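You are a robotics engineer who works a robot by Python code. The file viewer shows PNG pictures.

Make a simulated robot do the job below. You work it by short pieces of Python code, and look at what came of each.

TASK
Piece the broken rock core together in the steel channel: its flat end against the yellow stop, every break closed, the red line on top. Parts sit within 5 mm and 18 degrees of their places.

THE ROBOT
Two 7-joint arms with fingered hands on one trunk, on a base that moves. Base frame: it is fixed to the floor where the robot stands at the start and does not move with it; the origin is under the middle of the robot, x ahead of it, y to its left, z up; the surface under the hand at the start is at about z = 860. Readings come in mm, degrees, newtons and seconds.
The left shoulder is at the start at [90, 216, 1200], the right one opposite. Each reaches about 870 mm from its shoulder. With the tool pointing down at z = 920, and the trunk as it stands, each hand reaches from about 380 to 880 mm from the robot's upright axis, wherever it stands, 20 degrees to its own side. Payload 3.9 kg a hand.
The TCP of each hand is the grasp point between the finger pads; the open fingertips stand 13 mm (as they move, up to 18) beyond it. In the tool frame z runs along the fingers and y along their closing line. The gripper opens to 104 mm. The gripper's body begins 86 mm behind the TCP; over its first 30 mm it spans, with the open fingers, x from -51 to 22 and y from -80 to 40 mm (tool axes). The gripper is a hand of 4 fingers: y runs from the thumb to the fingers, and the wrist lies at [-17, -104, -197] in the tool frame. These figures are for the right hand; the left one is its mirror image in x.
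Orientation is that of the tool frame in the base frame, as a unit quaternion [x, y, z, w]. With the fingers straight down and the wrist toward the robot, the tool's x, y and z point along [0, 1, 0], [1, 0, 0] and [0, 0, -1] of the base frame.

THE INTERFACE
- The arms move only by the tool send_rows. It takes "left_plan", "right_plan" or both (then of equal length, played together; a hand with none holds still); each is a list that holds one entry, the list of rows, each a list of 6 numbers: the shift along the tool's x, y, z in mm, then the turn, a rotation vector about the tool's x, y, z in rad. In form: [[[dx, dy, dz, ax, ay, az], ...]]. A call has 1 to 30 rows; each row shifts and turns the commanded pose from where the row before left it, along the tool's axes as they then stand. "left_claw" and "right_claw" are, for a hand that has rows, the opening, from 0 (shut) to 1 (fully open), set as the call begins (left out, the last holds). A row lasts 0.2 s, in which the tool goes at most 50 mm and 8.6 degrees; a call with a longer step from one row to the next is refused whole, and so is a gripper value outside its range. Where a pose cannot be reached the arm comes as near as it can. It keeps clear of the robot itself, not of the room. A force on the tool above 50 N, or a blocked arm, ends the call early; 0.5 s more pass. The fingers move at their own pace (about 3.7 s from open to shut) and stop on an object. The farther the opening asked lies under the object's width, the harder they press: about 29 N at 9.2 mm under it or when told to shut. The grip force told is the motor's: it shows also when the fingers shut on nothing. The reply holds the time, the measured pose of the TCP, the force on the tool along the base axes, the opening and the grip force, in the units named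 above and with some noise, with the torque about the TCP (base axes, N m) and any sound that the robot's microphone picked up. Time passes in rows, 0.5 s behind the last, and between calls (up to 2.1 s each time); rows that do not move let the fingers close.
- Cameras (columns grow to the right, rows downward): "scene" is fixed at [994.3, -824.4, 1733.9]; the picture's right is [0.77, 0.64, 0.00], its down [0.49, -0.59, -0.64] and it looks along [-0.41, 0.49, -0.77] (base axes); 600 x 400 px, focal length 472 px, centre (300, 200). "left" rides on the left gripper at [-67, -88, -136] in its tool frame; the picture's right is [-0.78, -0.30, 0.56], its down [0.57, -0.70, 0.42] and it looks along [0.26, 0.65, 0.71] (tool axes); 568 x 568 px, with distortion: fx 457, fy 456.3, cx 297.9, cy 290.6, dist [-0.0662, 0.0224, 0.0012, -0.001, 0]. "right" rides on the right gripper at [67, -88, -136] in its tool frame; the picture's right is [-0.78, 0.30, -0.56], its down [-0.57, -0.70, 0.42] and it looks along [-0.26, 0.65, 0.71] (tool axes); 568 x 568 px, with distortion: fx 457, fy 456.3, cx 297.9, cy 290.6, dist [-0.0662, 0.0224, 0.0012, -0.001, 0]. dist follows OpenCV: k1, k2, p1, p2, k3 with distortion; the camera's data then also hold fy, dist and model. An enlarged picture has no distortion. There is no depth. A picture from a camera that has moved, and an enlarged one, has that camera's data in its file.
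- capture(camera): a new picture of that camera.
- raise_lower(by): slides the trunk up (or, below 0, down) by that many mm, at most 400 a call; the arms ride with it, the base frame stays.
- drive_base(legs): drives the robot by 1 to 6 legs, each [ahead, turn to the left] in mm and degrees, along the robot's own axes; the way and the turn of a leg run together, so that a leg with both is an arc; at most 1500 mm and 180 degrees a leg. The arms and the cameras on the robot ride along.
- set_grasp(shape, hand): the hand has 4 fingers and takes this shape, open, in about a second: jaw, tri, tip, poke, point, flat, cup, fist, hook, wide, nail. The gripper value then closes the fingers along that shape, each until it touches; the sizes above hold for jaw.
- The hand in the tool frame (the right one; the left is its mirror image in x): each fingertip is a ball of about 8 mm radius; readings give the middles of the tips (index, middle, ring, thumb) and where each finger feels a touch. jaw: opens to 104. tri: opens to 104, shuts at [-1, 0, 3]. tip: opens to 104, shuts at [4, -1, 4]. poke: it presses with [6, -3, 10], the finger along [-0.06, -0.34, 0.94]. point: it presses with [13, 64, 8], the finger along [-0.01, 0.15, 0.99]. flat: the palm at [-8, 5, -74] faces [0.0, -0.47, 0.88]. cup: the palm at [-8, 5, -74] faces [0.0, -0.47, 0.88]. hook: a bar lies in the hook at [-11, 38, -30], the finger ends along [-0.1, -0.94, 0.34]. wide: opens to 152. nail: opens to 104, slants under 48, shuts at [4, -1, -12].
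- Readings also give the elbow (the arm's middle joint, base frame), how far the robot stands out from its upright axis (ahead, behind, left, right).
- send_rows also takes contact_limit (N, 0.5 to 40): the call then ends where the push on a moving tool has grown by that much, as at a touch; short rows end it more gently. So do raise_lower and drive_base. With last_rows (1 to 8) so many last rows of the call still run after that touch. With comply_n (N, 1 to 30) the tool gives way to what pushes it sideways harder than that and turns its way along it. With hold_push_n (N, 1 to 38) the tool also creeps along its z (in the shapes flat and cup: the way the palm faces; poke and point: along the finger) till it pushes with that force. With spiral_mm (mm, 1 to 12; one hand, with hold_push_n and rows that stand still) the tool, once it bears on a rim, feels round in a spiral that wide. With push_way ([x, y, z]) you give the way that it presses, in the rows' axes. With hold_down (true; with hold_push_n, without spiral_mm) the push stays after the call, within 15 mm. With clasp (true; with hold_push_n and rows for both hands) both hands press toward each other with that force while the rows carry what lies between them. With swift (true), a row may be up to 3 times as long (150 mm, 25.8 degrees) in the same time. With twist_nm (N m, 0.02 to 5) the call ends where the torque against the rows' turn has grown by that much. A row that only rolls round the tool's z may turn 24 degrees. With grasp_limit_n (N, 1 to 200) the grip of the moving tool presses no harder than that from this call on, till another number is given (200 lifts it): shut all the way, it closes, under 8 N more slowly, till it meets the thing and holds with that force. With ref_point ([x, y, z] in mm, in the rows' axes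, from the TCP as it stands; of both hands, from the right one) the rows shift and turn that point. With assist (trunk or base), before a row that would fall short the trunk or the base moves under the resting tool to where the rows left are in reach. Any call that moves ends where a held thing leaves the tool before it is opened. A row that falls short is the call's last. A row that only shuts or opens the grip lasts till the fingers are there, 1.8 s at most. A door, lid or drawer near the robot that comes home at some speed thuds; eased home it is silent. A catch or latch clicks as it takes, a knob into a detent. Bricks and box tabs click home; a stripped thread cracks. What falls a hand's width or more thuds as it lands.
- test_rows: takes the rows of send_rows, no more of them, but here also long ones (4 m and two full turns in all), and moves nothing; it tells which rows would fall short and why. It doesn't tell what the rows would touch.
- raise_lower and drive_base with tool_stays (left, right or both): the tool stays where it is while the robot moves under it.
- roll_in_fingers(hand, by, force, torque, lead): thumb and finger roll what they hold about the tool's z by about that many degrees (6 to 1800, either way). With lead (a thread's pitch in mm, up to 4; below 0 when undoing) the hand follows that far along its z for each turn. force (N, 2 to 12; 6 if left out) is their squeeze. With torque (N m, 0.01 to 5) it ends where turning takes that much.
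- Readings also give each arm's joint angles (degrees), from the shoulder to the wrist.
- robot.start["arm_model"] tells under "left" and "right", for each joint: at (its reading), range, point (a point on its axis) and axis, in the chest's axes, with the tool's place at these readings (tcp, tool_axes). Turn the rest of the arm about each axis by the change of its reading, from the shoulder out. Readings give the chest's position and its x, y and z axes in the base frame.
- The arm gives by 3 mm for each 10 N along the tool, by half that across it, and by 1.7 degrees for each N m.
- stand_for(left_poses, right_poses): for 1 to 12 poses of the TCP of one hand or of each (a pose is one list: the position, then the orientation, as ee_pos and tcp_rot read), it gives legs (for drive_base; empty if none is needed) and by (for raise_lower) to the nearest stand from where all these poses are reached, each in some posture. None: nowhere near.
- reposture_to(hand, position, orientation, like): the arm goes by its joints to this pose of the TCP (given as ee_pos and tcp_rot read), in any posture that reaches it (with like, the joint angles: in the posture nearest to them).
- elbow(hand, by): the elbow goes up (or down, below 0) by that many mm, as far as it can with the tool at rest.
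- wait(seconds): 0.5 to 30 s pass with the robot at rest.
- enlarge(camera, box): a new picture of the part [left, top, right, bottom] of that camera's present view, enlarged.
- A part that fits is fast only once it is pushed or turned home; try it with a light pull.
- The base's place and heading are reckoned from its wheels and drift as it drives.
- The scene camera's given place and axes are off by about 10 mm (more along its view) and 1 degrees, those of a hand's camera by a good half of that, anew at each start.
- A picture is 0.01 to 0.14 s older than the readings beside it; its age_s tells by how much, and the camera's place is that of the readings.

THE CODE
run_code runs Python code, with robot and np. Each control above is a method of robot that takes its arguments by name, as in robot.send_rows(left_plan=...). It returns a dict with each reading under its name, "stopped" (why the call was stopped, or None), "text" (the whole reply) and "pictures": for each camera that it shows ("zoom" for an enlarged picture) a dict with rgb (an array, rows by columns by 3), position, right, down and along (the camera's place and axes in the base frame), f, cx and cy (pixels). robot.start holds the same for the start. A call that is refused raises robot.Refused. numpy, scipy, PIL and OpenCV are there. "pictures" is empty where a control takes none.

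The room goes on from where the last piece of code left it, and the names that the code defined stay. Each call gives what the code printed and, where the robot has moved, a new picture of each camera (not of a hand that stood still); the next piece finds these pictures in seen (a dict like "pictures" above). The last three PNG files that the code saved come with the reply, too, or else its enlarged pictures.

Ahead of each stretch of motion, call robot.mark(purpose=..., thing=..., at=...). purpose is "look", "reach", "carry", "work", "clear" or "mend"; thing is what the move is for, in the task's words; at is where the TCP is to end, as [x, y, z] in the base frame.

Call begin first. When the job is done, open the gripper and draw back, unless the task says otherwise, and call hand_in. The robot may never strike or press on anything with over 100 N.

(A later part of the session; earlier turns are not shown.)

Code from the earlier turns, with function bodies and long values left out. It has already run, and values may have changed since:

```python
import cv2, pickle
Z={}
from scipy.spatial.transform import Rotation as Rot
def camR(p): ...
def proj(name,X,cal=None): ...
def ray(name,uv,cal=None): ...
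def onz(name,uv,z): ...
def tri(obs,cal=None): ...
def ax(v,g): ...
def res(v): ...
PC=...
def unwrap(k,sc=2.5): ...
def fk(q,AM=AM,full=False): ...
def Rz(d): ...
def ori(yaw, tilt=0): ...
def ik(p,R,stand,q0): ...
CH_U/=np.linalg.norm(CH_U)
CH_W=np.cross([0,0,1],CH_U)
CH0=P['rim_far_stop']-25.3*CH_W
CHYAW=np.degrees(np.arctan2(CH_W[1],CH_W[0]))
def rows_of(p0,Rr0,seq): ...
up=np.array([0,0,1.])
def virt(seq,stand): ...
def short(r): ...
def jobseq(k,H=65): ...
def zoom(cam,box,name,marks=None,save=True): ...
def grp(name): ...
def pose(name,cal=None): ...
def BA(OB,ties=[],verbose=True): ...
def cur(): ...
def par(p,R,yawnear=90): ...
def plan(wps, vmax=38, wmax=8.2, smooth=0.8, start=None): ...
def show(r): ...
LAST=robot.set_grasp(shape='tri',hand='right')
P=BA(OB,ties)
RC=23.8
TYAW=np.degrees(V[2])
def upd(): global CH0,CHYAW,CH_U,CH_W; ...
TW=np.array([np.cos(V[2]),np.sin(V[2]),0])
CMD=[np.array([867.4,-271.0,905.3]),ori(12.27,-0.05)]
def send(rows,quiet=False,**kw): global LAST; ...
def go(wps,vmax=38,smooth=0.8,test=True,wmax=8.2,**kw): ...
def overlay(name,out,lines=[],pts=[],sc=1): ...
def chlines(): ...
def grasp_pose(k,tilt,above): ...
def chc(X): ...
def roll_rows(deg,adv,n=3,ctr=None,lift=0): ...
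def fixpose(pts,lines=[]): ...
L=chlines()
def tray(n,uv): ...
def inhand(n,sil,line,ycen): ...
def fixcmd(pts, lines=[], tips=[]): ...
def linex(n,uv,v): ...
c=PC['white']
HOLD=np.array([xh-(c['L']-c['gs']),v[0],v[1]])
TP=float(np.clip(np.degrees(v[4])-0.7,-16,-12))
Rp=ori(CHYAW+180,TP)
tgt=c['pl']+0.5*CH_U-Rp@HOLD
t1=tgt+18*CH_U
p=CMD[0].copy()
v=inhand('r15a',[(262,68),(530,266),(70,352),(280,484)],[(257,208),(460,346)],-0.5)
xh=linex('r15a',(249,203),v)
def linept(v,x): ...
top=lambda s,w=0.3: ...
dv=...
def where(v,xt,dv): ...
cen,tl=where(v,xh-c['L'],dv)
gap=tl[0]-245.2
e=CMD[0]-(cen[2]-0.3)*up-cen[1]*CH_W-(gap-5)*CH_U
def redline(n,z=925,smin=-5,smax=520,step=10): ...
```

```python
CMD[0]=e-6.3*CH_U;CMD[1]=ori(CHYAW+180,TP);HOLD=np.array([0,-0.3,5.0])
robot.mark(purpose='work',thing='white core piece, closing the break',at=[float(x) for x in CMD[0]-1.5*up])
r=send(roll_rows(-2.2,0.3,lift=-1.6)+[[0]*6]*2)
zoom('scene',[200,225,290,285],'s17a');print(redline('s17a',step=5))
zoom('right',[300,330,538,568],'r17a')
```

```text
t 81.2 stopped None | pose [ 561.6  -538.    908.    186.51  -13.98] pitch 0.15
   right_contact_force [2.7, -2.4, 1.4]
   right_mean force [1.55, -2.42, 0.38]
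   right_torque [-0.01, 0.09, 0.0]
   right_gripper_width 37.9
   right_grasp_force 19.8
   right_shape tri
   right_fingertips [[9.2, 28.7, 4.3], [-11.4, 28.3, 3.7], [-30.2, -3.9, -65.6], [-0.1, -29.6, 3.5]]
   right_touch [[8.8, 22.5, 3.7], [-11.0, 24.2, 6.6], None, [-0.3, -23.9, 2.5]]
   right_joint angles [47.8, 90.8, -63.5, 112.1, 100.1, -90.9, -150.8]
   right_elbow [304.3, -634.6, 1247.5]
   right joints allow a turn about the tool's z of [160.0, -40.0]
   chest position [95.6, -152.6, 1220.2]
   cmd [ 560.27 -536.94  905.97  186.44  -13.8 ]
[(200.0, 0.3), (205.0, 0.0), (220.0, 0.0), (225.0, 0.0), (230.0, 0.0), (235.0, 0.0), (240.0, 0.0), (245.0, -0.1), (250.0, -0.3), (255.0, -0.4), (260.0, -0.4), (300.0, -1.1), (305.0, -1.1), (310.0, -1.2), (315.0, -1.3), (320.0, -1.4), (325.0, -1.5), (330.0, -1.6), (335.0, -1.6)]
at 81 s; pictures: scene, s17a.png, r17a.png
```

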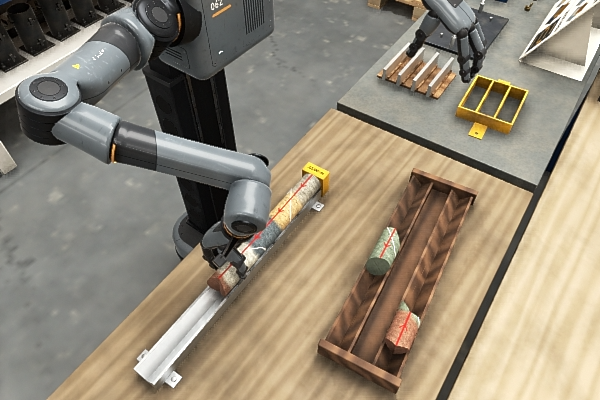

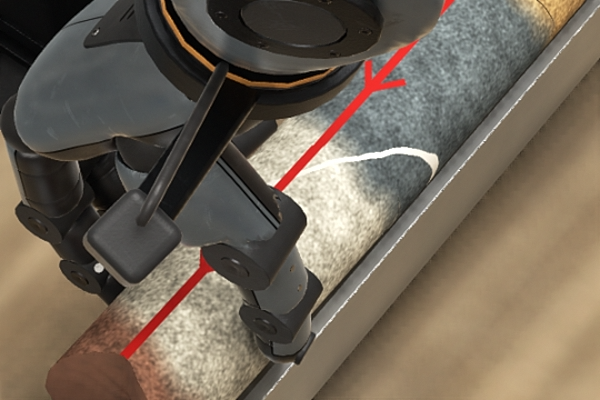

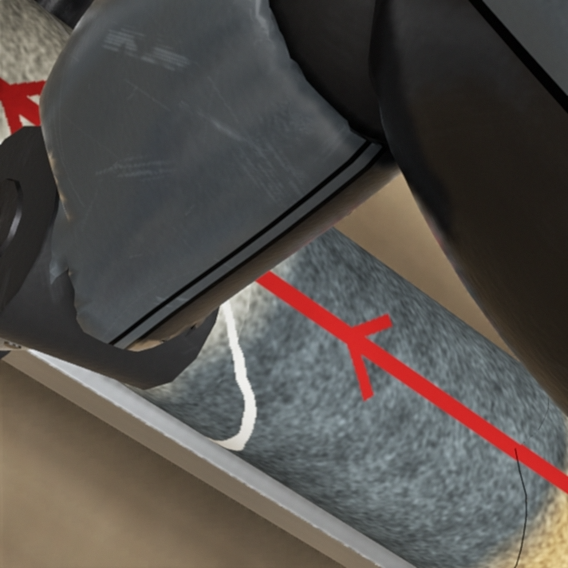

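```python
g,Rg=grasp_pose('red',0,0);print(g);h=g+42*up;p=CMD[0].copy();zt=CMD[1][:,2].copy()
pl=PC['red']['pl']+3.5*up;t1=pl+18*CH_U
W1=[np.r_[p-47*zt,CHYAW+180,-13.8],np.r_[p-68*zt+8*up+12*CH_W,CHYAW+170,-13],np.r_[h+28*up-18*TW,TYAW+10,-1],np.r_[h,TYAW,0]]
def chain(Ws,sub=3):
    seq=[];prev=par(*CMD)
    for w in Ws:
        n=sub if abs(w[3]-prev[3])>60 else 1
        for i in range(1,n+1):
            q=prev+(w-prev)*i/n;seq.append((q[:3],ori(q[3],q[4])))
        prev=w
    return robot.test_rows(right_plan=[rows_of(CMD[0],CMD[1],seq)])
W2=[np.r_[g,TYAW,0],np.r_[g+50*up,TYAW,0],np.r_[g+72*up-35*TW,TYAW+8,0],np.r_[t1+70*up+15*CH_W,CHYAW+168,0],np.r_[t1+23*up,CHYAW+180,0],np.r_[pl,CHYAW+180,0]]
print(chain(W1+W2,5)['text'])
```

```text
[ 898.12 -417.68  905.09]
every row is in reach
right fingertips at the last pose, as now bent (base frame): [[545.0, -633.0, 901.0], [542.0, -613.0, 901.0], [572.0, -590.0, 970.0], [601.0, -617.0, 902.0]]
at 81 s; pictures: scene
```

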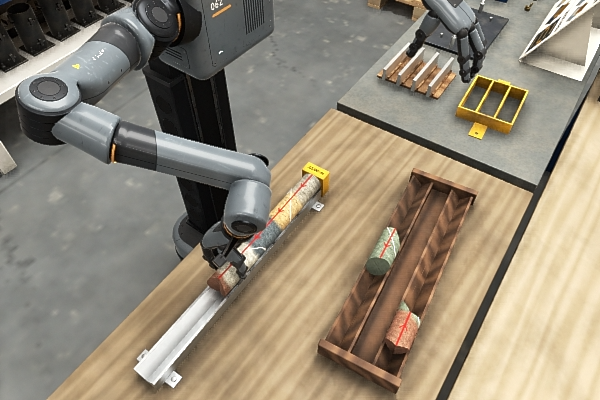

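```python
robot.mark(purpose='clear',thing='white core piece',at=[float(x) for x in p-55*zt])
r=send([[0]*6],right_claw=0.62)
robot.mark(purpose='reach',thing='red core piece',at=[float(x) for x in g])
r=go(W1,vmax=[25,30,38,25])
zoom('scene',[195,215,300,305],'s18a');print(redline('s18a',step=10))
zoom('right',[100,280,310,490],'r18a')
zoom('scene',[365,285,455,345],'s18b')
for t in LAST['right_fingertips']: print(proj('s18b',CMD[0]+CMD[1]@np.array(t)))
```

```text
t 83.3 stopped None | pose [ 560.1  -537.8   910.2   186.6   -14.15] pitch 0.17
   right_contact_force [-0.1, -0.6, 0.2]
   right_mean force [0.57, -0.87, -0.67]
   right_torque [-0.03, 0.01, 0.02]
   right_gripper_width 66.3
   right_grasp_force 0.0
   right_shape tri
   right_fingertips [[10.3, 39.9, 3.7], [-11.0, 40.1, 4.9], [-29.9, -6.9, -56.3], [0.2, -41.1, 3.2]]
   right_joint angles [47.8, 90.9, -63.4, 112.3, 100.1, -90.9, -150.7]
   right_elbow [304.4, -636.1, 1248.5]
   right joints allow a turn about the tool's z of [170.0, -40.0]
   chest position [95.4, -152.3, 1220.2]
   cmd [ 560.27 -536.94  905.97  186.44  -13.8 ]
rows 26
t 88.8 stopped None | pose [ 896.9  -418.    948.8    11.93    0.04] pitch -0.41
   right_contact_force [-0.5, -0.7, -0.7]
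   right_torque [-0.03, 0.03, 0.0]
   right_gripper_width 66.8
   right_grasp_force 0.1
   right_shape tri
   right_fingertips [[10.3, 39.9, 3.7], [-11.0, 40.1, 4.9], [-30.5, -7.7, -53.8], [0.2, -41.1, 3.2]]
   right_joint angles [72.0, 52.2, -77.9, 57.8, 82.1, -41.5, 17.2]
   right_elbow [453.1, -504.8, 1207.8]
   right joints allow a turn about the tool's z of [70.0, -20.0]
   chest position [95.5, -152.3, 1220.7]
   cmd [ 898.12 -417.68  947.09   11.91   -0.  ]
[(155.0, -0.2), (165.0, -0.2), (175.0, 0.0), (185.0, -0.0), (195.0, -0.0), (205.0, -0.0), (225.0, -0.1), (235.0, -0.0), (245.0, 0.1), (255.0, 0.3), (265.0, 0.2), (275.0, 0.3), (285.0, 0.2), (305.0, 0.3), (315.0, 0.2), (325.0, 0.1), (335.0, 0.2)]
r18a red_h [281.76 204.55]
s18b red_h [302.54 180.72]
[439.59 271.33]
[413.34 339.88]
[254.91 222.82]
[145.09 168.06]
at 89 s; pictures: scene, right, s18a.png, r18a.png, s18b.png
```

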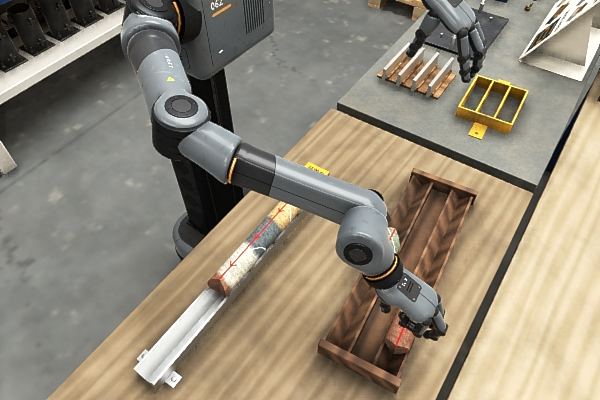

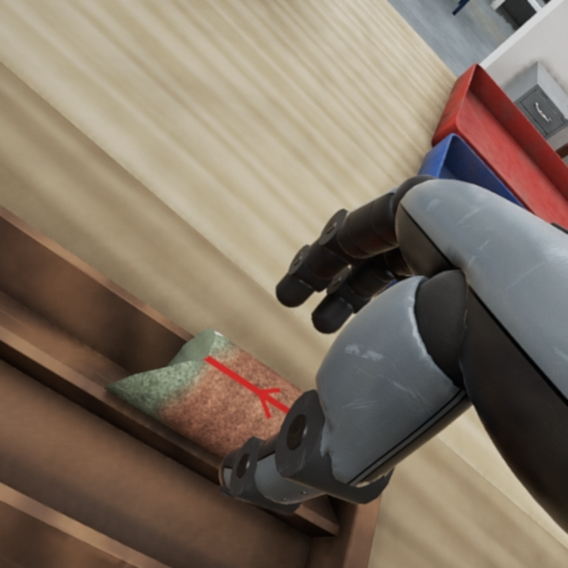

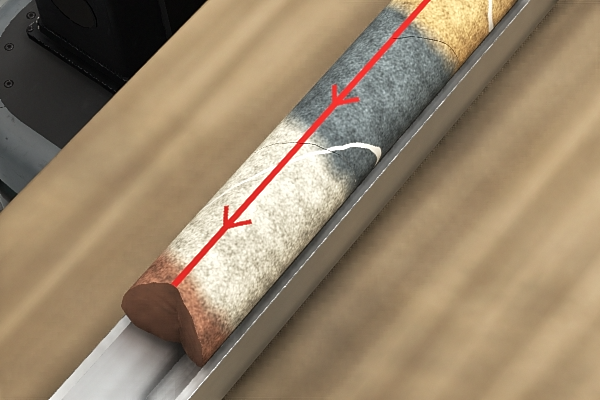

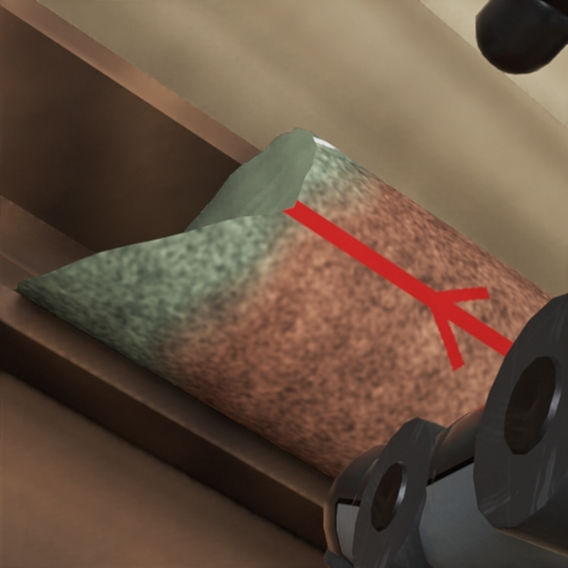

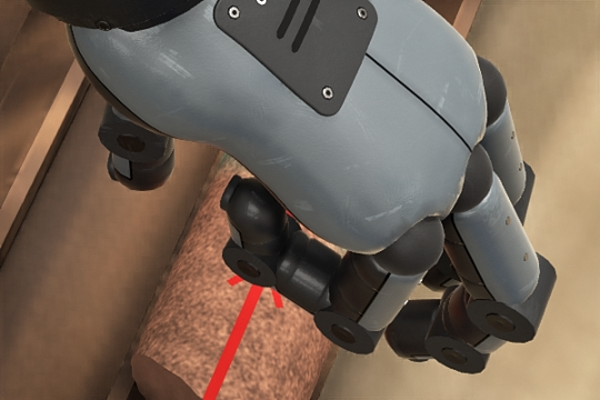

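```python
print('white head',chc(onz('s18a',(175,286),925)))
T=LAST['right_fingertips']
dv=fixcmd([('r18a',(291,208),P['red_h'])],[('r18a',(425,296),(P['red_h'],P['red_t']))],tips=[('s18b',(146,163),T[3]),('s18b',(413,333),T[1])])
assert np.abs(dv[:3]).max()<4
r=go([np.r_[g-dv[:3]-0.7*up,TYAW,0]],vmax=16)
r=send([[0]*6],right_claw=0.0,grasp_limit_n=20)
zoom('right',[130,240,340,450],'r19a')
```

```text
white head [335.91   1.2   23.8 ]
true-minus-cmd [-0.52  0.91  1.27] [ 0.01 -0.03  0.01] cost 0.6
rows 6
t 90.4 stopped None | pose [ 898.5  -418.3   904.4    12.02    0.11] pitch -0.5
   right_contact_force [-0.6, -0.7, 0.2]
   right_torque [0.05, 0.01, 0.0]
   right_gripper_width 66.8
   right_grasp_force 0.0
   right_shape tri
   right_fingertips [[10.3, 39.9, 3.7], [-11.0, 40.1, 4.9], [-30.5, -7.7, -53.8], [0.2, -41.1, 3.2]]
   right_joint angles [68.7, 47.8, -77.6, 52.1, 81.7, -37.9, 14.8]
   right_elbow [460.3, -492.5, 1183.9]
   right joints allow a turn about the tool's z of [70.0, 0.0]
   chest position [95.5, -152.2, 1220.7]
   cmd [ 898.64 -418.59  903.12   11.91   -0.  ]
t 92.3 stopped None | pose [ 899.6  -417.8   904.3    12.09    0.27] pitch -0.52
   right_contact_force [1.8, -0.1, -0.3]
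   right_mean force [0.94, 0.13, 0.26]
   right_torque [-0.02, -0.01, -0.02]
   right_gripper_width 37.7
   right_grasp_force 20.3
   right_shape tri
   right_fingertips [[8.2, 26.4, 4.0], [-10.7, 26.4, 4.6], [-29.7, -7.0, -58.8], [0.3, -31.6, 3.2]]
   right_touch [[8.8, 21.3, 3.8], [-11.8, 20.9, 4.2], None, [0.1, -25.4, 3.8]]
   right_joint angles [68.7, 47.8, -77.6, 52.1, 81.6, -37.8, 14.9]
   right_elbow [460.3, -492.5, 1183.9]
   right joints allow a turn about the tool's z of [70.0, 0.0]
   chest position [96.3, -151.9, 1222.2]
   cmd [ 898.64 -418.59  903.12   11.91   -0.  ]
r19a red_h [350.27 216.68]
at 92 s; pictures: scene, right, r19a.png
```

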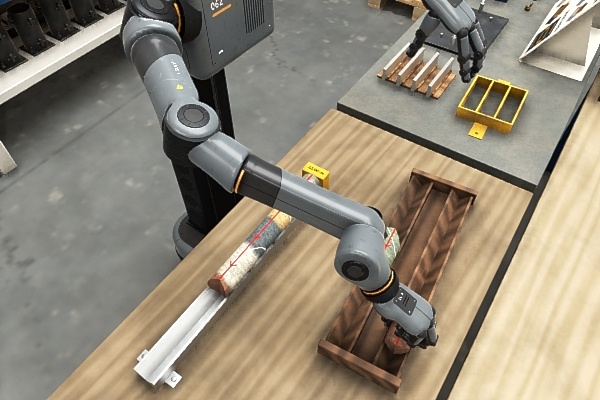

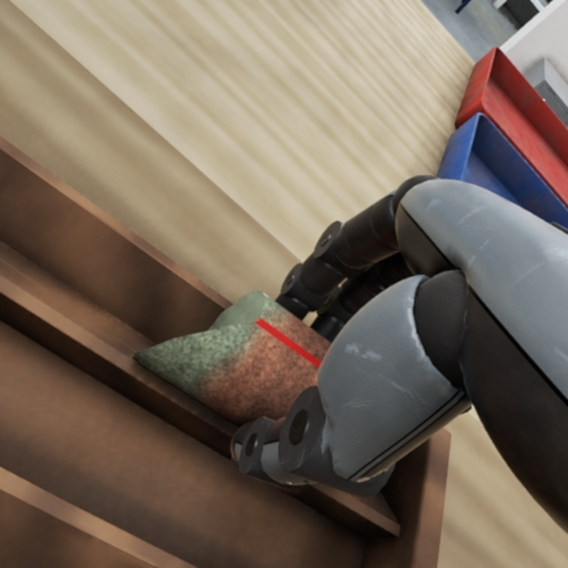

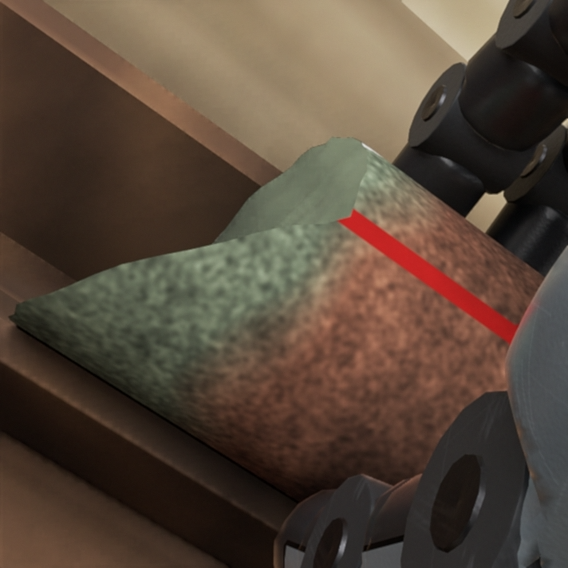

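```python
v=inhand('r19a',[(385,160),(530,266),(50,341),(280,483)],[(352,221),(505,331)],-2.1)
c=PC['red'];xh=linex('r19a',(348,218),v);HOLD=np.array([xh-(c['L']-c['gs']),v[0],v[1]]);print(HOLD)
Rp=ori(CHYAW+180,0);tgt=c['pl']+0.5*CH_U-Rp@HOLD;print(tgt)
robot.mark(purpose='carry',thing='red core piece',at=[float(x) for x in tgt])
t1=tgt+18*CH_U;p=CMD[0].copy()
r=go([np.r_[p+45*up,TYAW,0],np.r_[p+70*up-35*TW,TYAW+8,0],np.r_[t1+70*up+15*CH_W,CHYAW+168,0],np.r_[t1+23*up,CHYAW+180,0]],vmax=[22,30,38,24])
zoom('right',[130,240,340,450],'r20a')
zoom('right',[300,330,538,568],'r20b')
zoom('scene',[160,260,265,330],'s20a')
```

```text
r19a centre y,z [-1.14  4.34] yaw,pitch,roll [ 0.54 -0.02 -1.35] cost 4.0
[-1.73 -1.14  4.34]
[ 570.42 -622.16  905.54]
rows 27
t 98.2 stopped None | pose [ 572.6  -640.    927.8   186.49   -0.15] pitch 0.17
   right_contact_force [-0.1, 0.0, -3.3]
   right_torque [0.0, 0.03, -0.02]
   right_gripper_width 36.7
   right_grasp_force 19.8
   right_shape tri
   right_fingertips [[8.2, 26.4, 4.0], [-10.7, 26.4, 4.6], [-29.8, -4.3, -63.2], [0.0, -32.8, 3.2]]
   right_touch [[9.4, 20.6, 4.4], [-10.7, 21.2, 4.3], None, [-0.1, -26.0, 2.9]]
   right_joint angles [53.6, 83.5, -67.8, 85.5, 100.8, -109.0, -168.7]
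   right_elbow [337.1, -621.7, 1229.9]
   right joints allow a turn about the tool's z of [160.0, 0.0]
   chest position [95.4, -153.0, 1220.4]
   cmd [ 572.44 -640.04  928.54  186.44    0.  ]
at 98 s; pictures: scene, right, r20a.png, r20b.png, s20a.png
```

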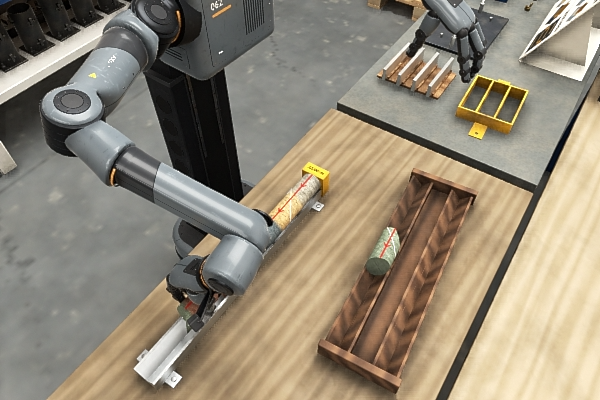

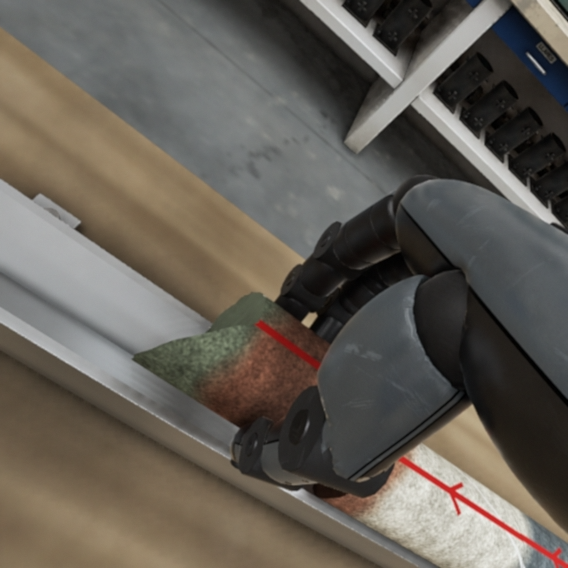

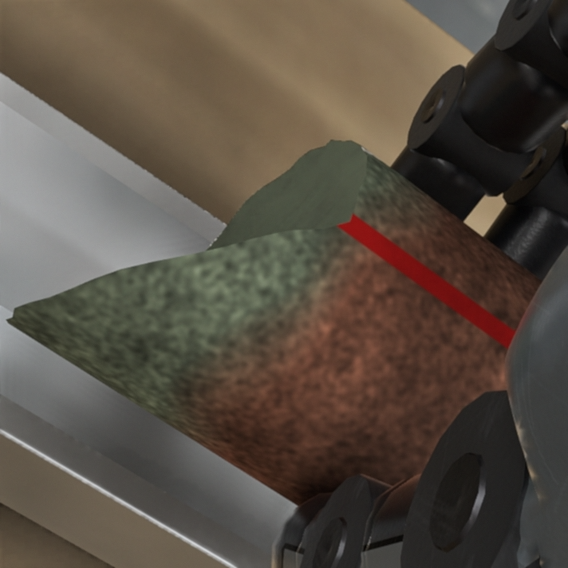

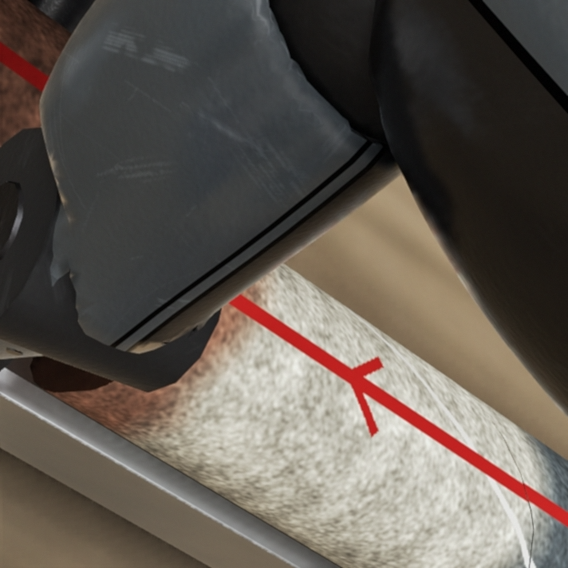

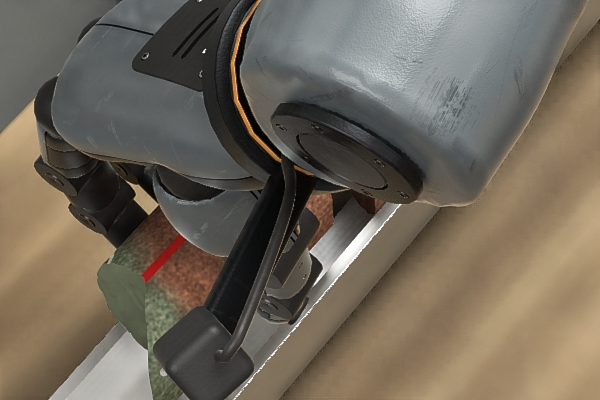

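```python
v=inhand('r20a',[(385,165),(530,271),(50,346),(280,488)],[(350,225),(505,337)],-2.4);xh=linex('r20a',(346,222),v)
dv=fixcmd([('r20b',(526,491),top(245.2))],[('r20b',(5,395),L[0]),('r20b',(290,563),L[0]),('r20a',(5,434),L[0]),('r20a',(228,563),L[0]),('r20a',(5,76),L[1]),('r20a',(220,219),L[1]),('r20b',(240,303),(top(0),top(500)))],[('s20a',(145,279),linept(v,xh))])
cen,tl=where(v,xh-c['L'],dv)
gap=tl[0]-336.0;assert 14<gap<23 and abs(cen[1])<3 and 19<cen[2]<27
e=CMD[0]-(cen[2]+0.3)*up-cen[1]*CH_W-(gap-4.5)*CH_U
r=go([np.r_[e+5*CH_U+7*up,CHYAW+180,0],np.r_[e,CHYAW+180,0]],vmax=[10,6])
r=send([[-0.9,0,0,0,0,0]]*12,contact_limit=4)
zoom('right',[300,330,538,568],'r21a')
zoom('scene',[160,260,265,330],'s21a');print(redline('s21a',step=5))
```

```text
r20a centre y,z [-1.53  4.85] yaw,pitch,roll [ 0.55 -0.11 -1.4 ] cost 3.5
true-minus-cmd [-0.34  0.35 -0.66] [ 0.02 -0.2   0.02] cost 2.0
centre [400.27   0.11  21.84] tail [353.41   1.04  45.55] roll 1.2042499803028304 axis [-0.53  0.1 ]
rows 6
t 99.7 stopped None | pose [ 571.1  -626.2   907.8   186.49   -0.15] pitch 0.17
   right_contact_force [0.4, 0.1, -3.9]
   right_torque [0.02, 0.02, -0.02]
   right_gripper_width 36.7
   right_grasp_force 19.8
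   right_shape tri
   right_fingertips [[8.2, 26.4, 4.0], [-10.7, 26.4, 4.6], [-29.8, -4.3, -63.2], [0.0, -32.8, 3.2]]
   right_touch [[9.0, 21.0, 3.9], [-10.8, 21.2, 4.3], None, [-0.2, -26.1, 3.5]]
   right_joint angles [52.2, 81.9, -68.1, 86.4, 100.4, -106.9, -166.8]
   right_elbow [341.4, -619.8, 1220.0]
   right joints allow a turn about the tool's z of [160.0, 0.0]
   chest position [95.6, -153.2, 1220.4]
   cmd [ 570.88 -627.22  906.4   186.44    0.  ]
t 102.4 stopped stopped in row 11 (right hand): the force on the tool changed by as much as was asked; the commanded pose now lies on the row's line, as far along as the tool got | pose [ 569.6  -622.    905.9   186.49   -0.24] pitch 0.09
   right_contact_force [0.3, -0.6, -4.2]
   right_torque [0.01, 0.03, 0.04]
   right_gripper_width 37.2
   right_grasp_force 20.2
   right_shape tri
   right_fingertips [[8.2, 26.4, 4.0], [-10.7, 26.4, 4.6], [-29.8, -4.3, -63.2], [1.3, -32.4, 3.2]]
   right_touch [[9.7, 21.4, 4.3], [-10.7, 21.2, 4.0], None, [1.1, -25.9, 2.6]]
   right_joint angles [52.0, 82.0, -67.9, 87.6, 100.7, -106.8, -165.7]
   right_elbow [338.2, -619.2, 1221.2]
   right joints allow a turn about the tool's z of [160.0, -10.0]
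   chest position [96.7, -153.6, 1220.4]
   stopped in row 11 (right hand) the force on the tool changed by as much as was asked; the commanded pose now lies on the row's line, as far along as the tool got
   cmd [ 569.6  -622.    905.9   186.49   -0.24]
[(390.0, -1.4), (395.0, -1.4), (400.0, -1.6), (405.0, -1.7)]
at 102 s; pictures: scene, right, r21a.png, s21a.png
```

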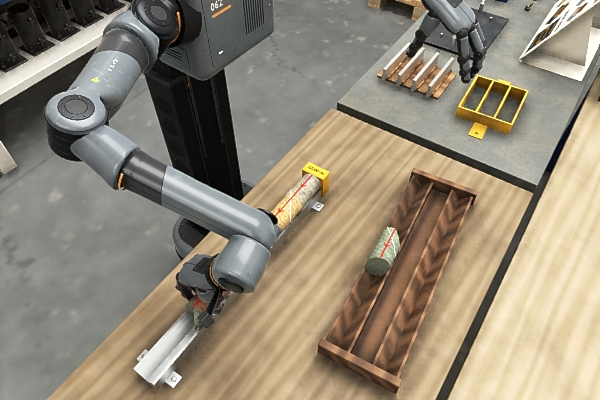

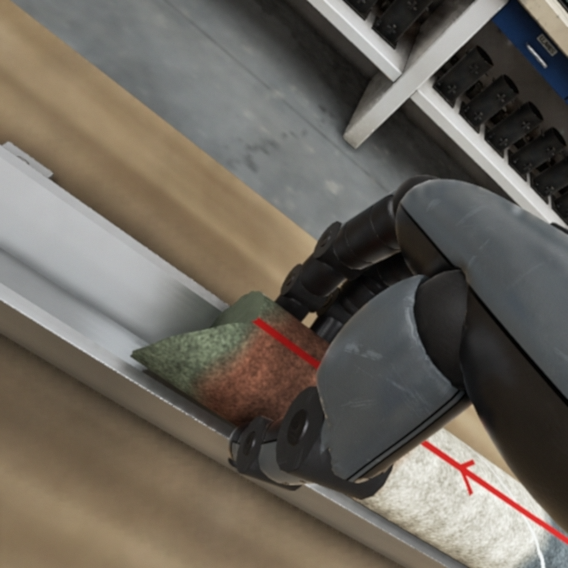

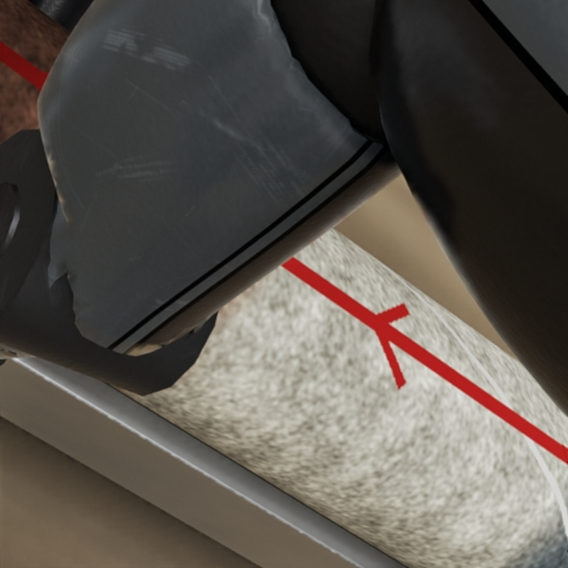

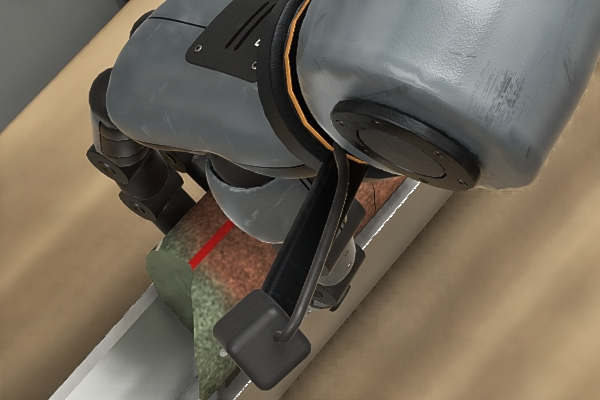

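```python
CMD[0]=e-5.5*CH_U;CMD[1]=ori(CHYAW+180,0)
robot.mark(purpose='work',thing='red core piece, closing the break',at=[float(x) for x in CMD[0]-2*up])
r=go([np.r_[CMD[0]-2.0*up-2.0*CH_U+0.7*CH_W,CHYAW+180.3,0]],vmax=1.5,smooth=0.3)
zoom('scene',[180,275,240,315],'s22a');print(redline('s22a',step=5))
zoom('scene',[160,260,265,330],'s22b');print(redline('s22b',step=5))
```

```text
rows 3
t 103.2 stopped None | pose [ 570.1  -621.3   906.    186.89    0.02] pitch 0.32
   right_contact_force [-0.3, -5.7, -0.1]
   right_torque [-0.01, 0.06, 0.04]
   right_gripper_width 37.2
   right_grasp_force 19.8
   right_shape tri
   right_fingertips [[8.2, 26.4, 4.0], [-10.7, 26.4, 4.6], [-29.8, -4.3, -63.2], [1.3, -32.4, 3.2]]
   right_touch [[8.8, 20.7, 3.9], [-10.6, 21.4, 4.4], None, [1.0, -26.4, 2.9]]
   right_joint angles [52.0, 81.7, -68.0, 87.4, 100.2, -106.9, -166.0]
   right_elbow [338.4, -619.7, 1220.6]
   right joints allow a turn about the tool's z of [160.0, -10.0]
   chest position [96.2, -153.6, 1220.4]
   cmd [ 570.74 -619.69  904.4   186.74    0.  ]
[(390.0, -0.4), (395.0, -0.5), (400.0, -0.6), (405.0, -0.7)]
[(390.0, -0.4), (395.0, -0.6), (400.0, -0.7), (405.0, -0.8)]
at 103 s; pictures: scene, s22a.png, s22b.png
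```

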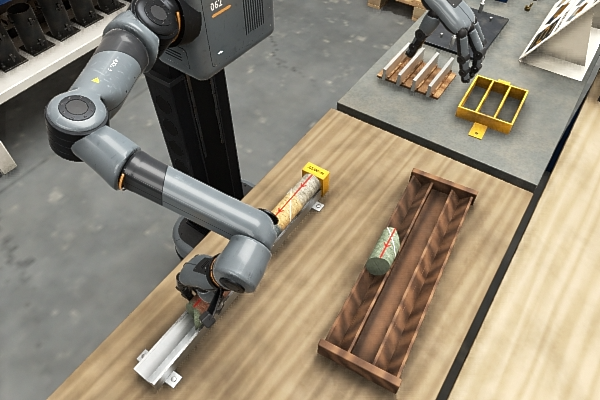

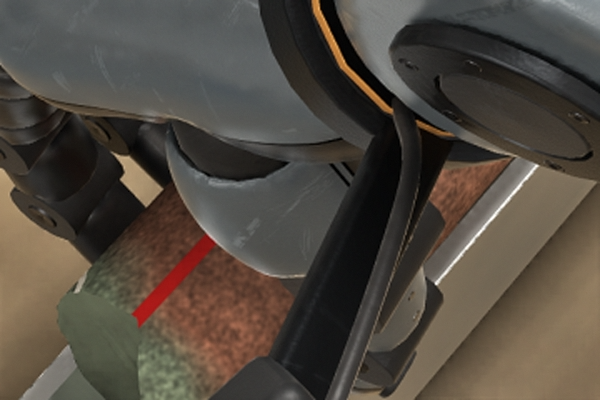

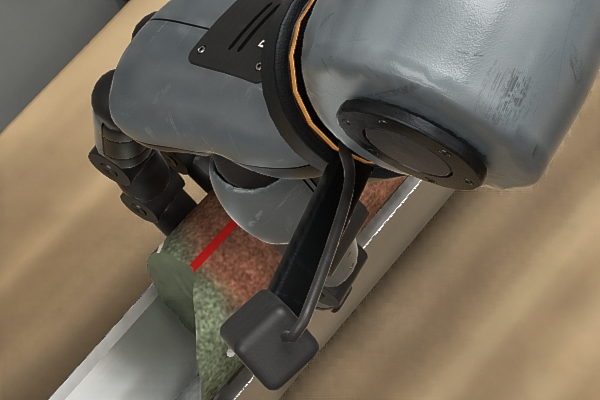

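```python
print('red head',chc(onz('s22a',(134,321),925)))
g,Rg=grasp_pose('green',0,0);print(g);h=g+42*up
robot.mark(purpose='clear',thing='red core piece',at=[float(x) for x in CMD[0]+55*up])
r=send([[0.8,0,0,0,0,0],[0]*6],right_claw=0.62)
if r['right_gripper_width']<58: r=send([[0]*6],right_claw=0.62)
p=CMD[0].copy()
robot.mark(purpose='reach',thing='green core piece',at=[float(x) for x in g])
r=go([np.r_[p+50*up,CHYAW+180,0],np.r_[p+75*up+15*CH_W-10*CH_U,CHYAW+170,0],np.r_[h+28*up-10*TW+15*CH_U,TYAW+10,0],np.r_[h,TYAW,0]],vmax=[25,30,38,25])
zoom('scene',[170,240,280,335],'s23a');print(redline('s23a',step=10))
zoom('right',[100,280,310,490],'r23a')
zoom('scene',[345,205,435,265],'s23b')
for t in LAST['right_fingertips']: print(proj('s23b',CMD[0]+CMD[1]@np.array(t)))
```

```text
red head [409.03  -0.77  23.8 ]
[ 773.41 -293.76  905.09]
t 105.8 stopped None | pose [ 570.7  -619.5   903.7   186.89   -0.07] pitch 0.25
   right_contact_force [-0.2, 0.1, -1.4]
   right_torque [-0.03, 0.02, -0.04]
   right_gripper_width 64.9
   right_grasp_force 0.0
   right_shape tri
   right_fingertips [[10.4, 40.0, 3.8], [-10.6, 42.0, 4.9], [-29.8, -6.9, -54.1], [0.6, -40.9, 3.2]]
   right_joint angles [51.9, 81.3, -67.9, 87.1, 100.1, -106.8, -166.1]
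   right_elbow [338.7, -620.2, 1220.3]
   right joints allow a turn about the tool's z of [160.0, -10.0]
   chest position [96.3, -152.3, 1219.7]
   cmd [ 570.83 -620.49  904.4   186.74    0.  ]
rows 26
t 111.4 stopped None | pose [ 773.4  -292.3   945.7    12.18    0.32] pitch -0.03
   right_contact_force [0.0, 0.5, 0.3]
   right_torque [-0.02, 0.01, -0.01]
   right_gripper_width 64.9
   right_grasp_force 0.1
   right_shape tri
   right_fingertips [[10.4, 40.0, 3.8], [-10.6, 42.0, 4.9], [-29.8, -6.9, -54.1], [0.6, -40.9, 3.2]]
   right_joint angles [66.2, 64.6, -78.3, 101.3, 51.2, -49.4, 59.2]
   right_elbow [416.8, -558.2, 1211.4]
   right joints allow a turn about the tool's z of [130.0, -100.0]
   chest position [94.7, -153.9, 1219.1]
   cmd [ 773.41 -293.76  947.09   11.91    0.  ]
[(235.0, -0.1), (245.0, -0.1), (255.0, -0.1), (265.0, -0.1), (275.0, -0.2), (285.0, -0.1), (305.0, -0.2), (315.0, -0.2), (325.0, -0.1), (335.0, -0.3), (345.0, -0.4), (355.0, -0.5), (365.0, -0.4), (385.0, -0.5), (395.0, -0.4), (405.0, -0.5)]
r23a green_t [179.66 131.89]
s23b white_t [367.13  20.22]
s23b green_t [334.95 156.66]
s23b green_h [235.41 351.28]
s23b thb2 [449.56 271.82]
s23b rng2 [579.51 290.97]
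[425.41 262.59]
[406.59 318.33]
[258.01 187.09]
[167.88 180.58]
at 111 s; pictures: scene, right, s23a.png, r23a.png, s23b.png
```

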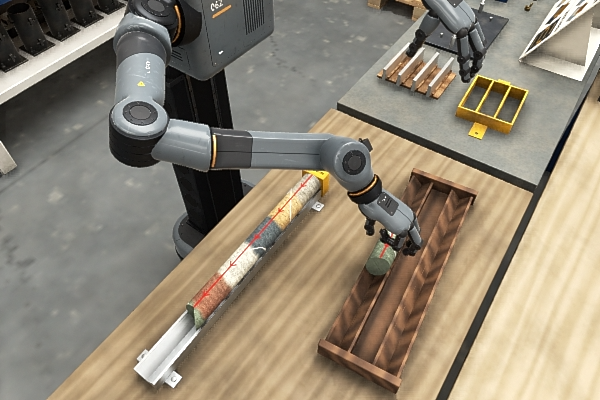

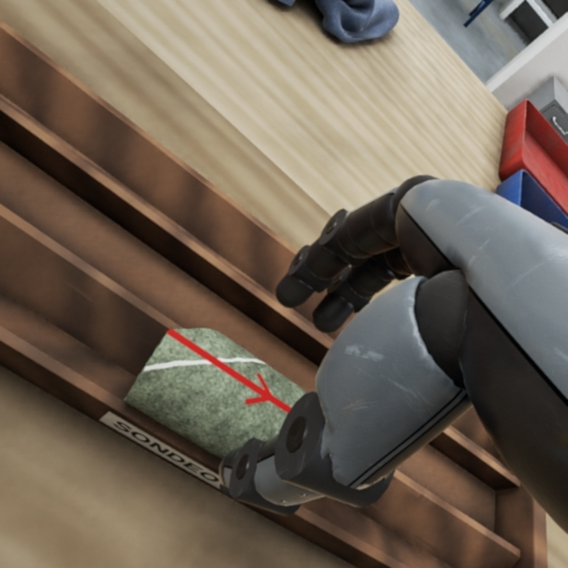

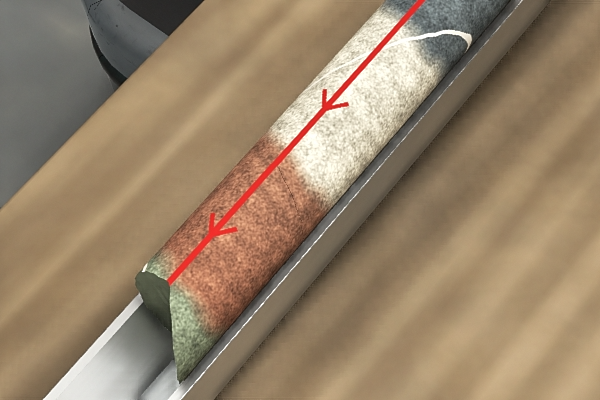

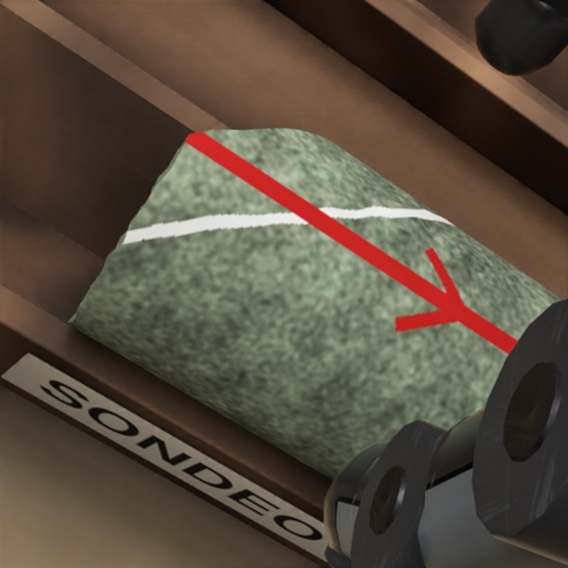

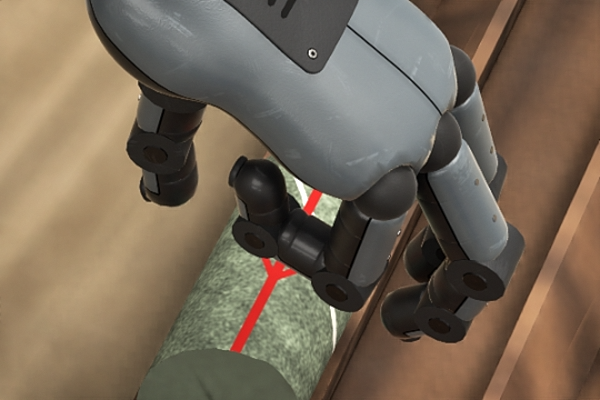

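```python
print('red head',chc(onz('s23a',(169,283),925)))
T=LAST['right_fingertips']
dv=fixcmd([('r23a',(190,134),P['green_t'])],[('r23a',(505,343),(P['green_h'],P['green_t']))],tips=[('s23b',(171,180),T[3]),('s23b',(408,314),T[1])])
assert np.abs(dv[:3]).max()<4
r=go([np.r_[g-dv[:3]-0.7*up,TYAW,0]],vmax=16)
r=send([[0]*6],right_claw=0.0,grasp_limit_n=20)
assert r['right_grasp_force']>15 and 34<r['right_gripper_width']<46
c=PC['green'];HOLD=np.array([0,-1.2,3.3]);Rp=ori(CHYAW,0.7);tgt=c['pl']+0.5*CH_U-Rp@HOLD;print(tgt)
robot.mark(purpose='carry',thing='green core piece',at=[float(x) for x in tgt])
t1=tgt+19*CH_U;p=CMD[0].copy()
r=go([np.r_[p+42*up,TYAW,0],np.r_[p+64*up-12*TW+20*CH_U,TYAW,0],np.r_[t1+66*up+22*CH_W-12*CH_U,CHYAW,0.7],np.r_[t1+23*up,CHYAW,0.7]],vmax=[22,28,38,22])
zoom('right',[110,230,320,440],'r24a')
zoom('right',[300,330,538,568],'r24b')
zoom('scene',[125,290,230,360],'s24a')
```

```text
red head [408.68   0.14  23.8 ]
true-minus-cmd [ 0.13  1.71 -0.24] [-0.01 -0.08  0.12] cost 2.0
rows 6
t 113.1 stopped None | pose [ 773.   -295.3   906.1    12.18    0.32] pitch -0.03
   right_contact_force [-0.9, -1.5, 0.8]
   right_torque [-0.01, -0.01, -0.01]
   right_gripper_width 64.9
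   right_grasp_force 0.1
   right_shape tri
   right_fingertips [[10.4, 40.0, 3.8], [-10.6, 42.0, 4.9], [-29.8, -6.9, -54.1], [0.6, -40.9, 3.2]]
   right_joint angles [63.5, 62.5, -80.9, 98.6, 46.3, -45.7, 61.8]
   right_elbow [412.8, -558.9, 1192.7]
   right joints allow a turn about the tool's z of [120.0, -100.0]
   chest position [95.0, -153.5, 1219.3]
   cmd [ 773.28 -295.47  904.63   11.91    0.  ]
t 114.8 stopped None | pose [ 773.1  -295.    905.8    12.18    0.32] pitch -0.03
   right_contact_force [1.1, 1.1, 0.1]
   right_mean force [0.54, 0.13, 0.09]
   right_torque [0.03, 0.0, -0.03]
   right_gripper_width 39.8
   right_grasp_force 19.6
   right_shape tri
   right_fingertips [[8.9, 27.7, 3.7], [-10.9, 28.1, 3.2], [-30.3, -8.0, -59.6], [0.2, -29.7, 2.7]]
   right_touch [[9.1, 22.8, 3.8], [-10.8, 23.7, 4.2], None, [-0.5, -24.2, 2.4]]
   right_joint angles [63.5, 62.4, -80.9, 98.5, 46.3, -45.6, 61.8]
   right_elbow [412.8, -558.9, 1192.7]
   right joints allow a turn about the tool's z of [120.0, -100.0]
   chest position [95.2, -153.5, 1219.3]
   cmd [ 773.28 -295.47  904.63   11.91    0.  ]
[ 580.99 -695.32  904.51]
rows 19
t 119.1 stopped None | pose [ 584.1  -714.6   928.8     6.65    0.71] pitch -0.28
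   right_contact_force [-0.1, 0.0, -3.7]
   right_torque [-0.03, -0.02, -0.01]
   right_gripper_width 38.6
   right_grasp_force 20.3
   right_shape tri
   right_fingertips [[8.9, 27.7, 3.7], [-10.9, 28.1, 3.2], [-29.8, -5.8, -64.9], [0.2, -29.7, 2.7]]
   right_touch [[8.7, 22.8, 3.8], [-10.9, 23.1, 4.2], None, [-0.5, -23.6, 3.3]]
   right_joint angles [54.7, 116.5, -88.8, 103.3, 124.3, -19.6, -22.8]
   right_elbow [204.5, -640.2, 1318.7]
   right joints allow a turn about the tool's z of [0.0, 0.0]
   chest position [96.1, -153.3, 1217.6]
   cmd [ 583.12 -714.2   927.51    6.44    0.7 ]
r24a tabF2a [490.36 377.4 ]
r24b rim_far_end [147.4  230.22]
r24b rim_near_end [ 96.28 454.33]
r24b v_end [ 65.16 345.2 ]
r24b tabF2b [ 49.95 141.07]
s24a tabN2a [117.61 336.28]
s24a tabN2b [ 65.09 394.89]
at 119 s; pictures: scene, right, r24a.png, r24b.png, s24a.png
```

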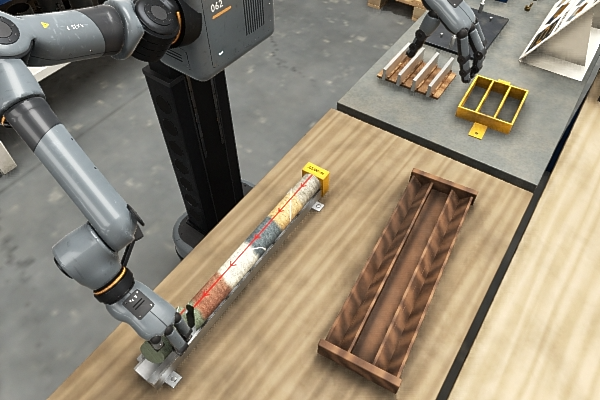

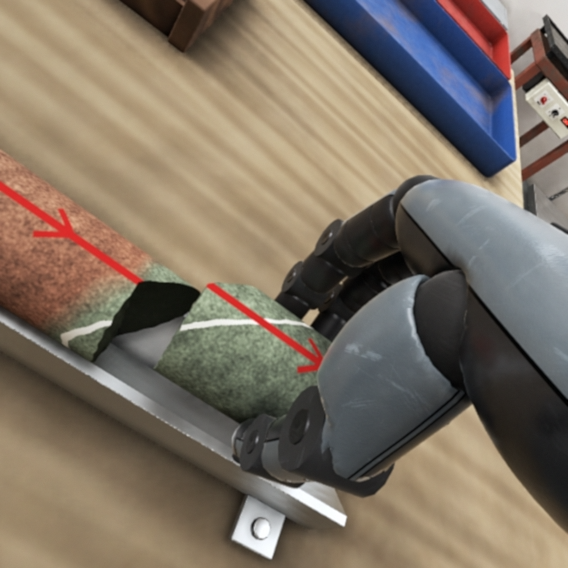

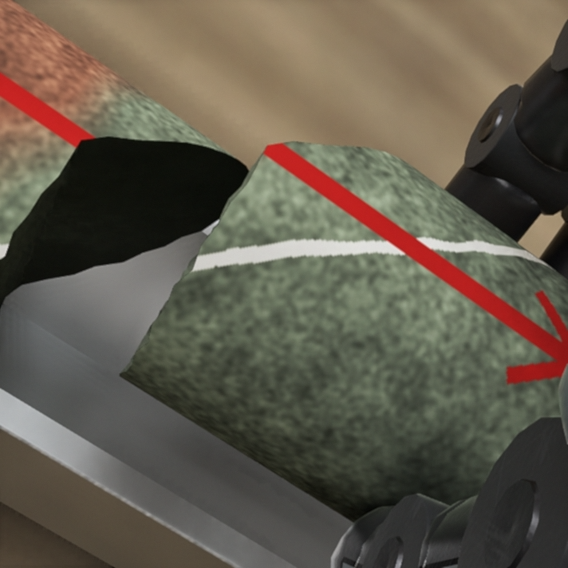

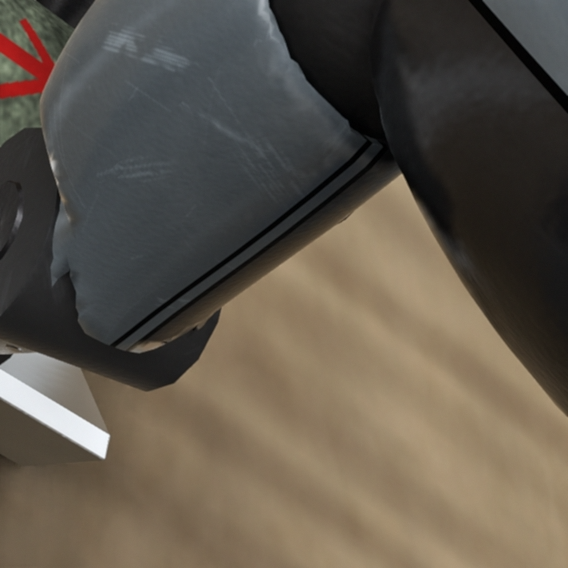

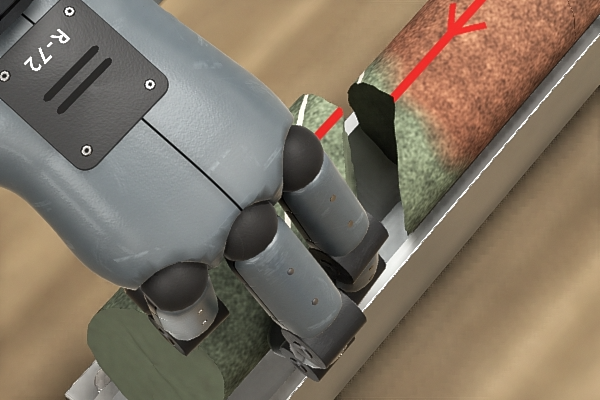

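```python
v=inhand('r24a',[(410,165),(560,272),(135,381),(340,513)],[(280,154),(540,340)],-0.5);xt=linex('r24a',(268,146),v)
dv=fixcmd([('r24a',(83,140),top(408.7,0)),('r24b',(105,459),P['rim_near_end'])],[('r24a',(3,427),L[1]),('r24a',(235,563),L[1]),('r24a',(3,85),(top(0,0),top(500,0)))],[('s24a',(341,110),linept(v,xt))])
cen,tl=where(v,xt,dv)
gap=tl[0]-408.7;assert 14<gap<24 and abs(cen[1])<3.5 and 19<cen[2]<27
e=CMD[0]-(cen[2]+0.3)*up-cen[1]*CH_W-(gap-4.5)*CH_U
TP=float(np.clip(np.degrees(v[4]),-1.5,2));print(TP)
r=go([np.r_[e+6*CH_U+7*up,CHYAW,TP],np.r_[e,CHYAW,TP]],vmax=[10,6])
r=send([[0.9,0,0,0,0,0]]*12,contact_limit=4)
zoom('right',[90,230,300,440],'r25a')
zoom('scene',[140,275,230,335],'s25a');print(redline('s25a',step=5))
```

```text
r24a centre y,z [-0.25  5.12] yaw,pitch,roll [ 0.7   0.25 -0.7 ] cost 2.1
true-minus-cmd [-0.62  0.37  2.13] [-0.11 -0.02  0.18] cost 1.2
centre [475.11   0.39  23.33] tail [427.63   0.24  46.84] roll -1.4052955864779577 axis [ 0.52 -0.34]
-0.6971254668029567
rows 6
t 120.5 stopped None | pose [ 580.5  -700.9   906.1     6.65   -0.43] pitch -0.38
   right_contact_force [1.0, 0.0, -0.5]
   right_torque [0.0, 0.01, 0.02]
   right_gripper_width 38.1
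   right_grasp_force 20.2
   right_shape tri
   right_fingertips [[8.9, 27.7, 3.7], [-10.9, 28.1, 3.2], [-29.8, -4.5, -64.7], [0.2, -29.7, 2.7]]
   right_touch [[9.0, 22.9, 3.7], [-10.9, 23.1, 4.0], None, [0.7, -24.5, 2.8]]
   right_joint angles [51.6, 114.3, -88.7, 105.1, 116.7, -16.2, -15.3]
   right_elbow [209.1, -643.2, 1317.4]
   right joints allow a turn about the tool's z of [0.0, 0.0]
   chest position [95.8, -153.1, 1217.7]
   cmd [ 581.11 -699.91  903.89    6.44   -0.7 ]
t 122.1 stopped stopped in row 6 (right hand): the force on the tool changed by as much as was asked; the commanded pose now lies on the row's line, as far along as the tool got | pose [ 581.4  -697.    906.3     6.65   -0.5 ] pitch -0.3
   right_contact_force [-0.2, -0.1, -1.0]
   right_torque [0.03, -0.04, 0.01]
   right_gripper_width 38.0
   right_grasp_force 20.0
   right_shape tri
   right_fingertips [[8.9, 27.7, 3.7], [-10.9, 28.1, 3.2], [-29.8, -4.5, -64.7], [0.2, -29.7, 2.7]]
   right_touch [[9.7, 23.1, 4.2], [-11.3, 23.0, 3.3], None, [0.1, -25.5, 2.9]]
   right_joint angles [51.2, 114.5, -88.4, 106.0, 114.8, -15.8, -13.2]
   right_elbow [211.2, -643.4, 1317.0]
   right joints allow a turn about the tool's z of [0.0, 0.0]
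   chest position [94.6, -152.9, 1218.3]
   stopped in row 6 (right hand) the force on the tool changed by as much as was asked; the commanded pose now lies on the row's line, as far along as the tool got
   cmd [ 581.4  -697.    906.3     6.65   -0.5 ]
[(330.0, -0.1), (335.0, -0.1), (340.0, -0.3), (345.0, -0.3), (350.0, -0.2), (355.0, -0.3), (360.0, -0.3), (365.0, -0.3), (370.0, -0.3), (385.0, -0.3), (390.0, -0.2), (395.0, -0.3), (400.0, -0.3), (405.0, -0.4), (415.0, 0.3), (420.0, 0.2)]
at 122 s; pictures: scene, right, r25a.png, s25a.png
```

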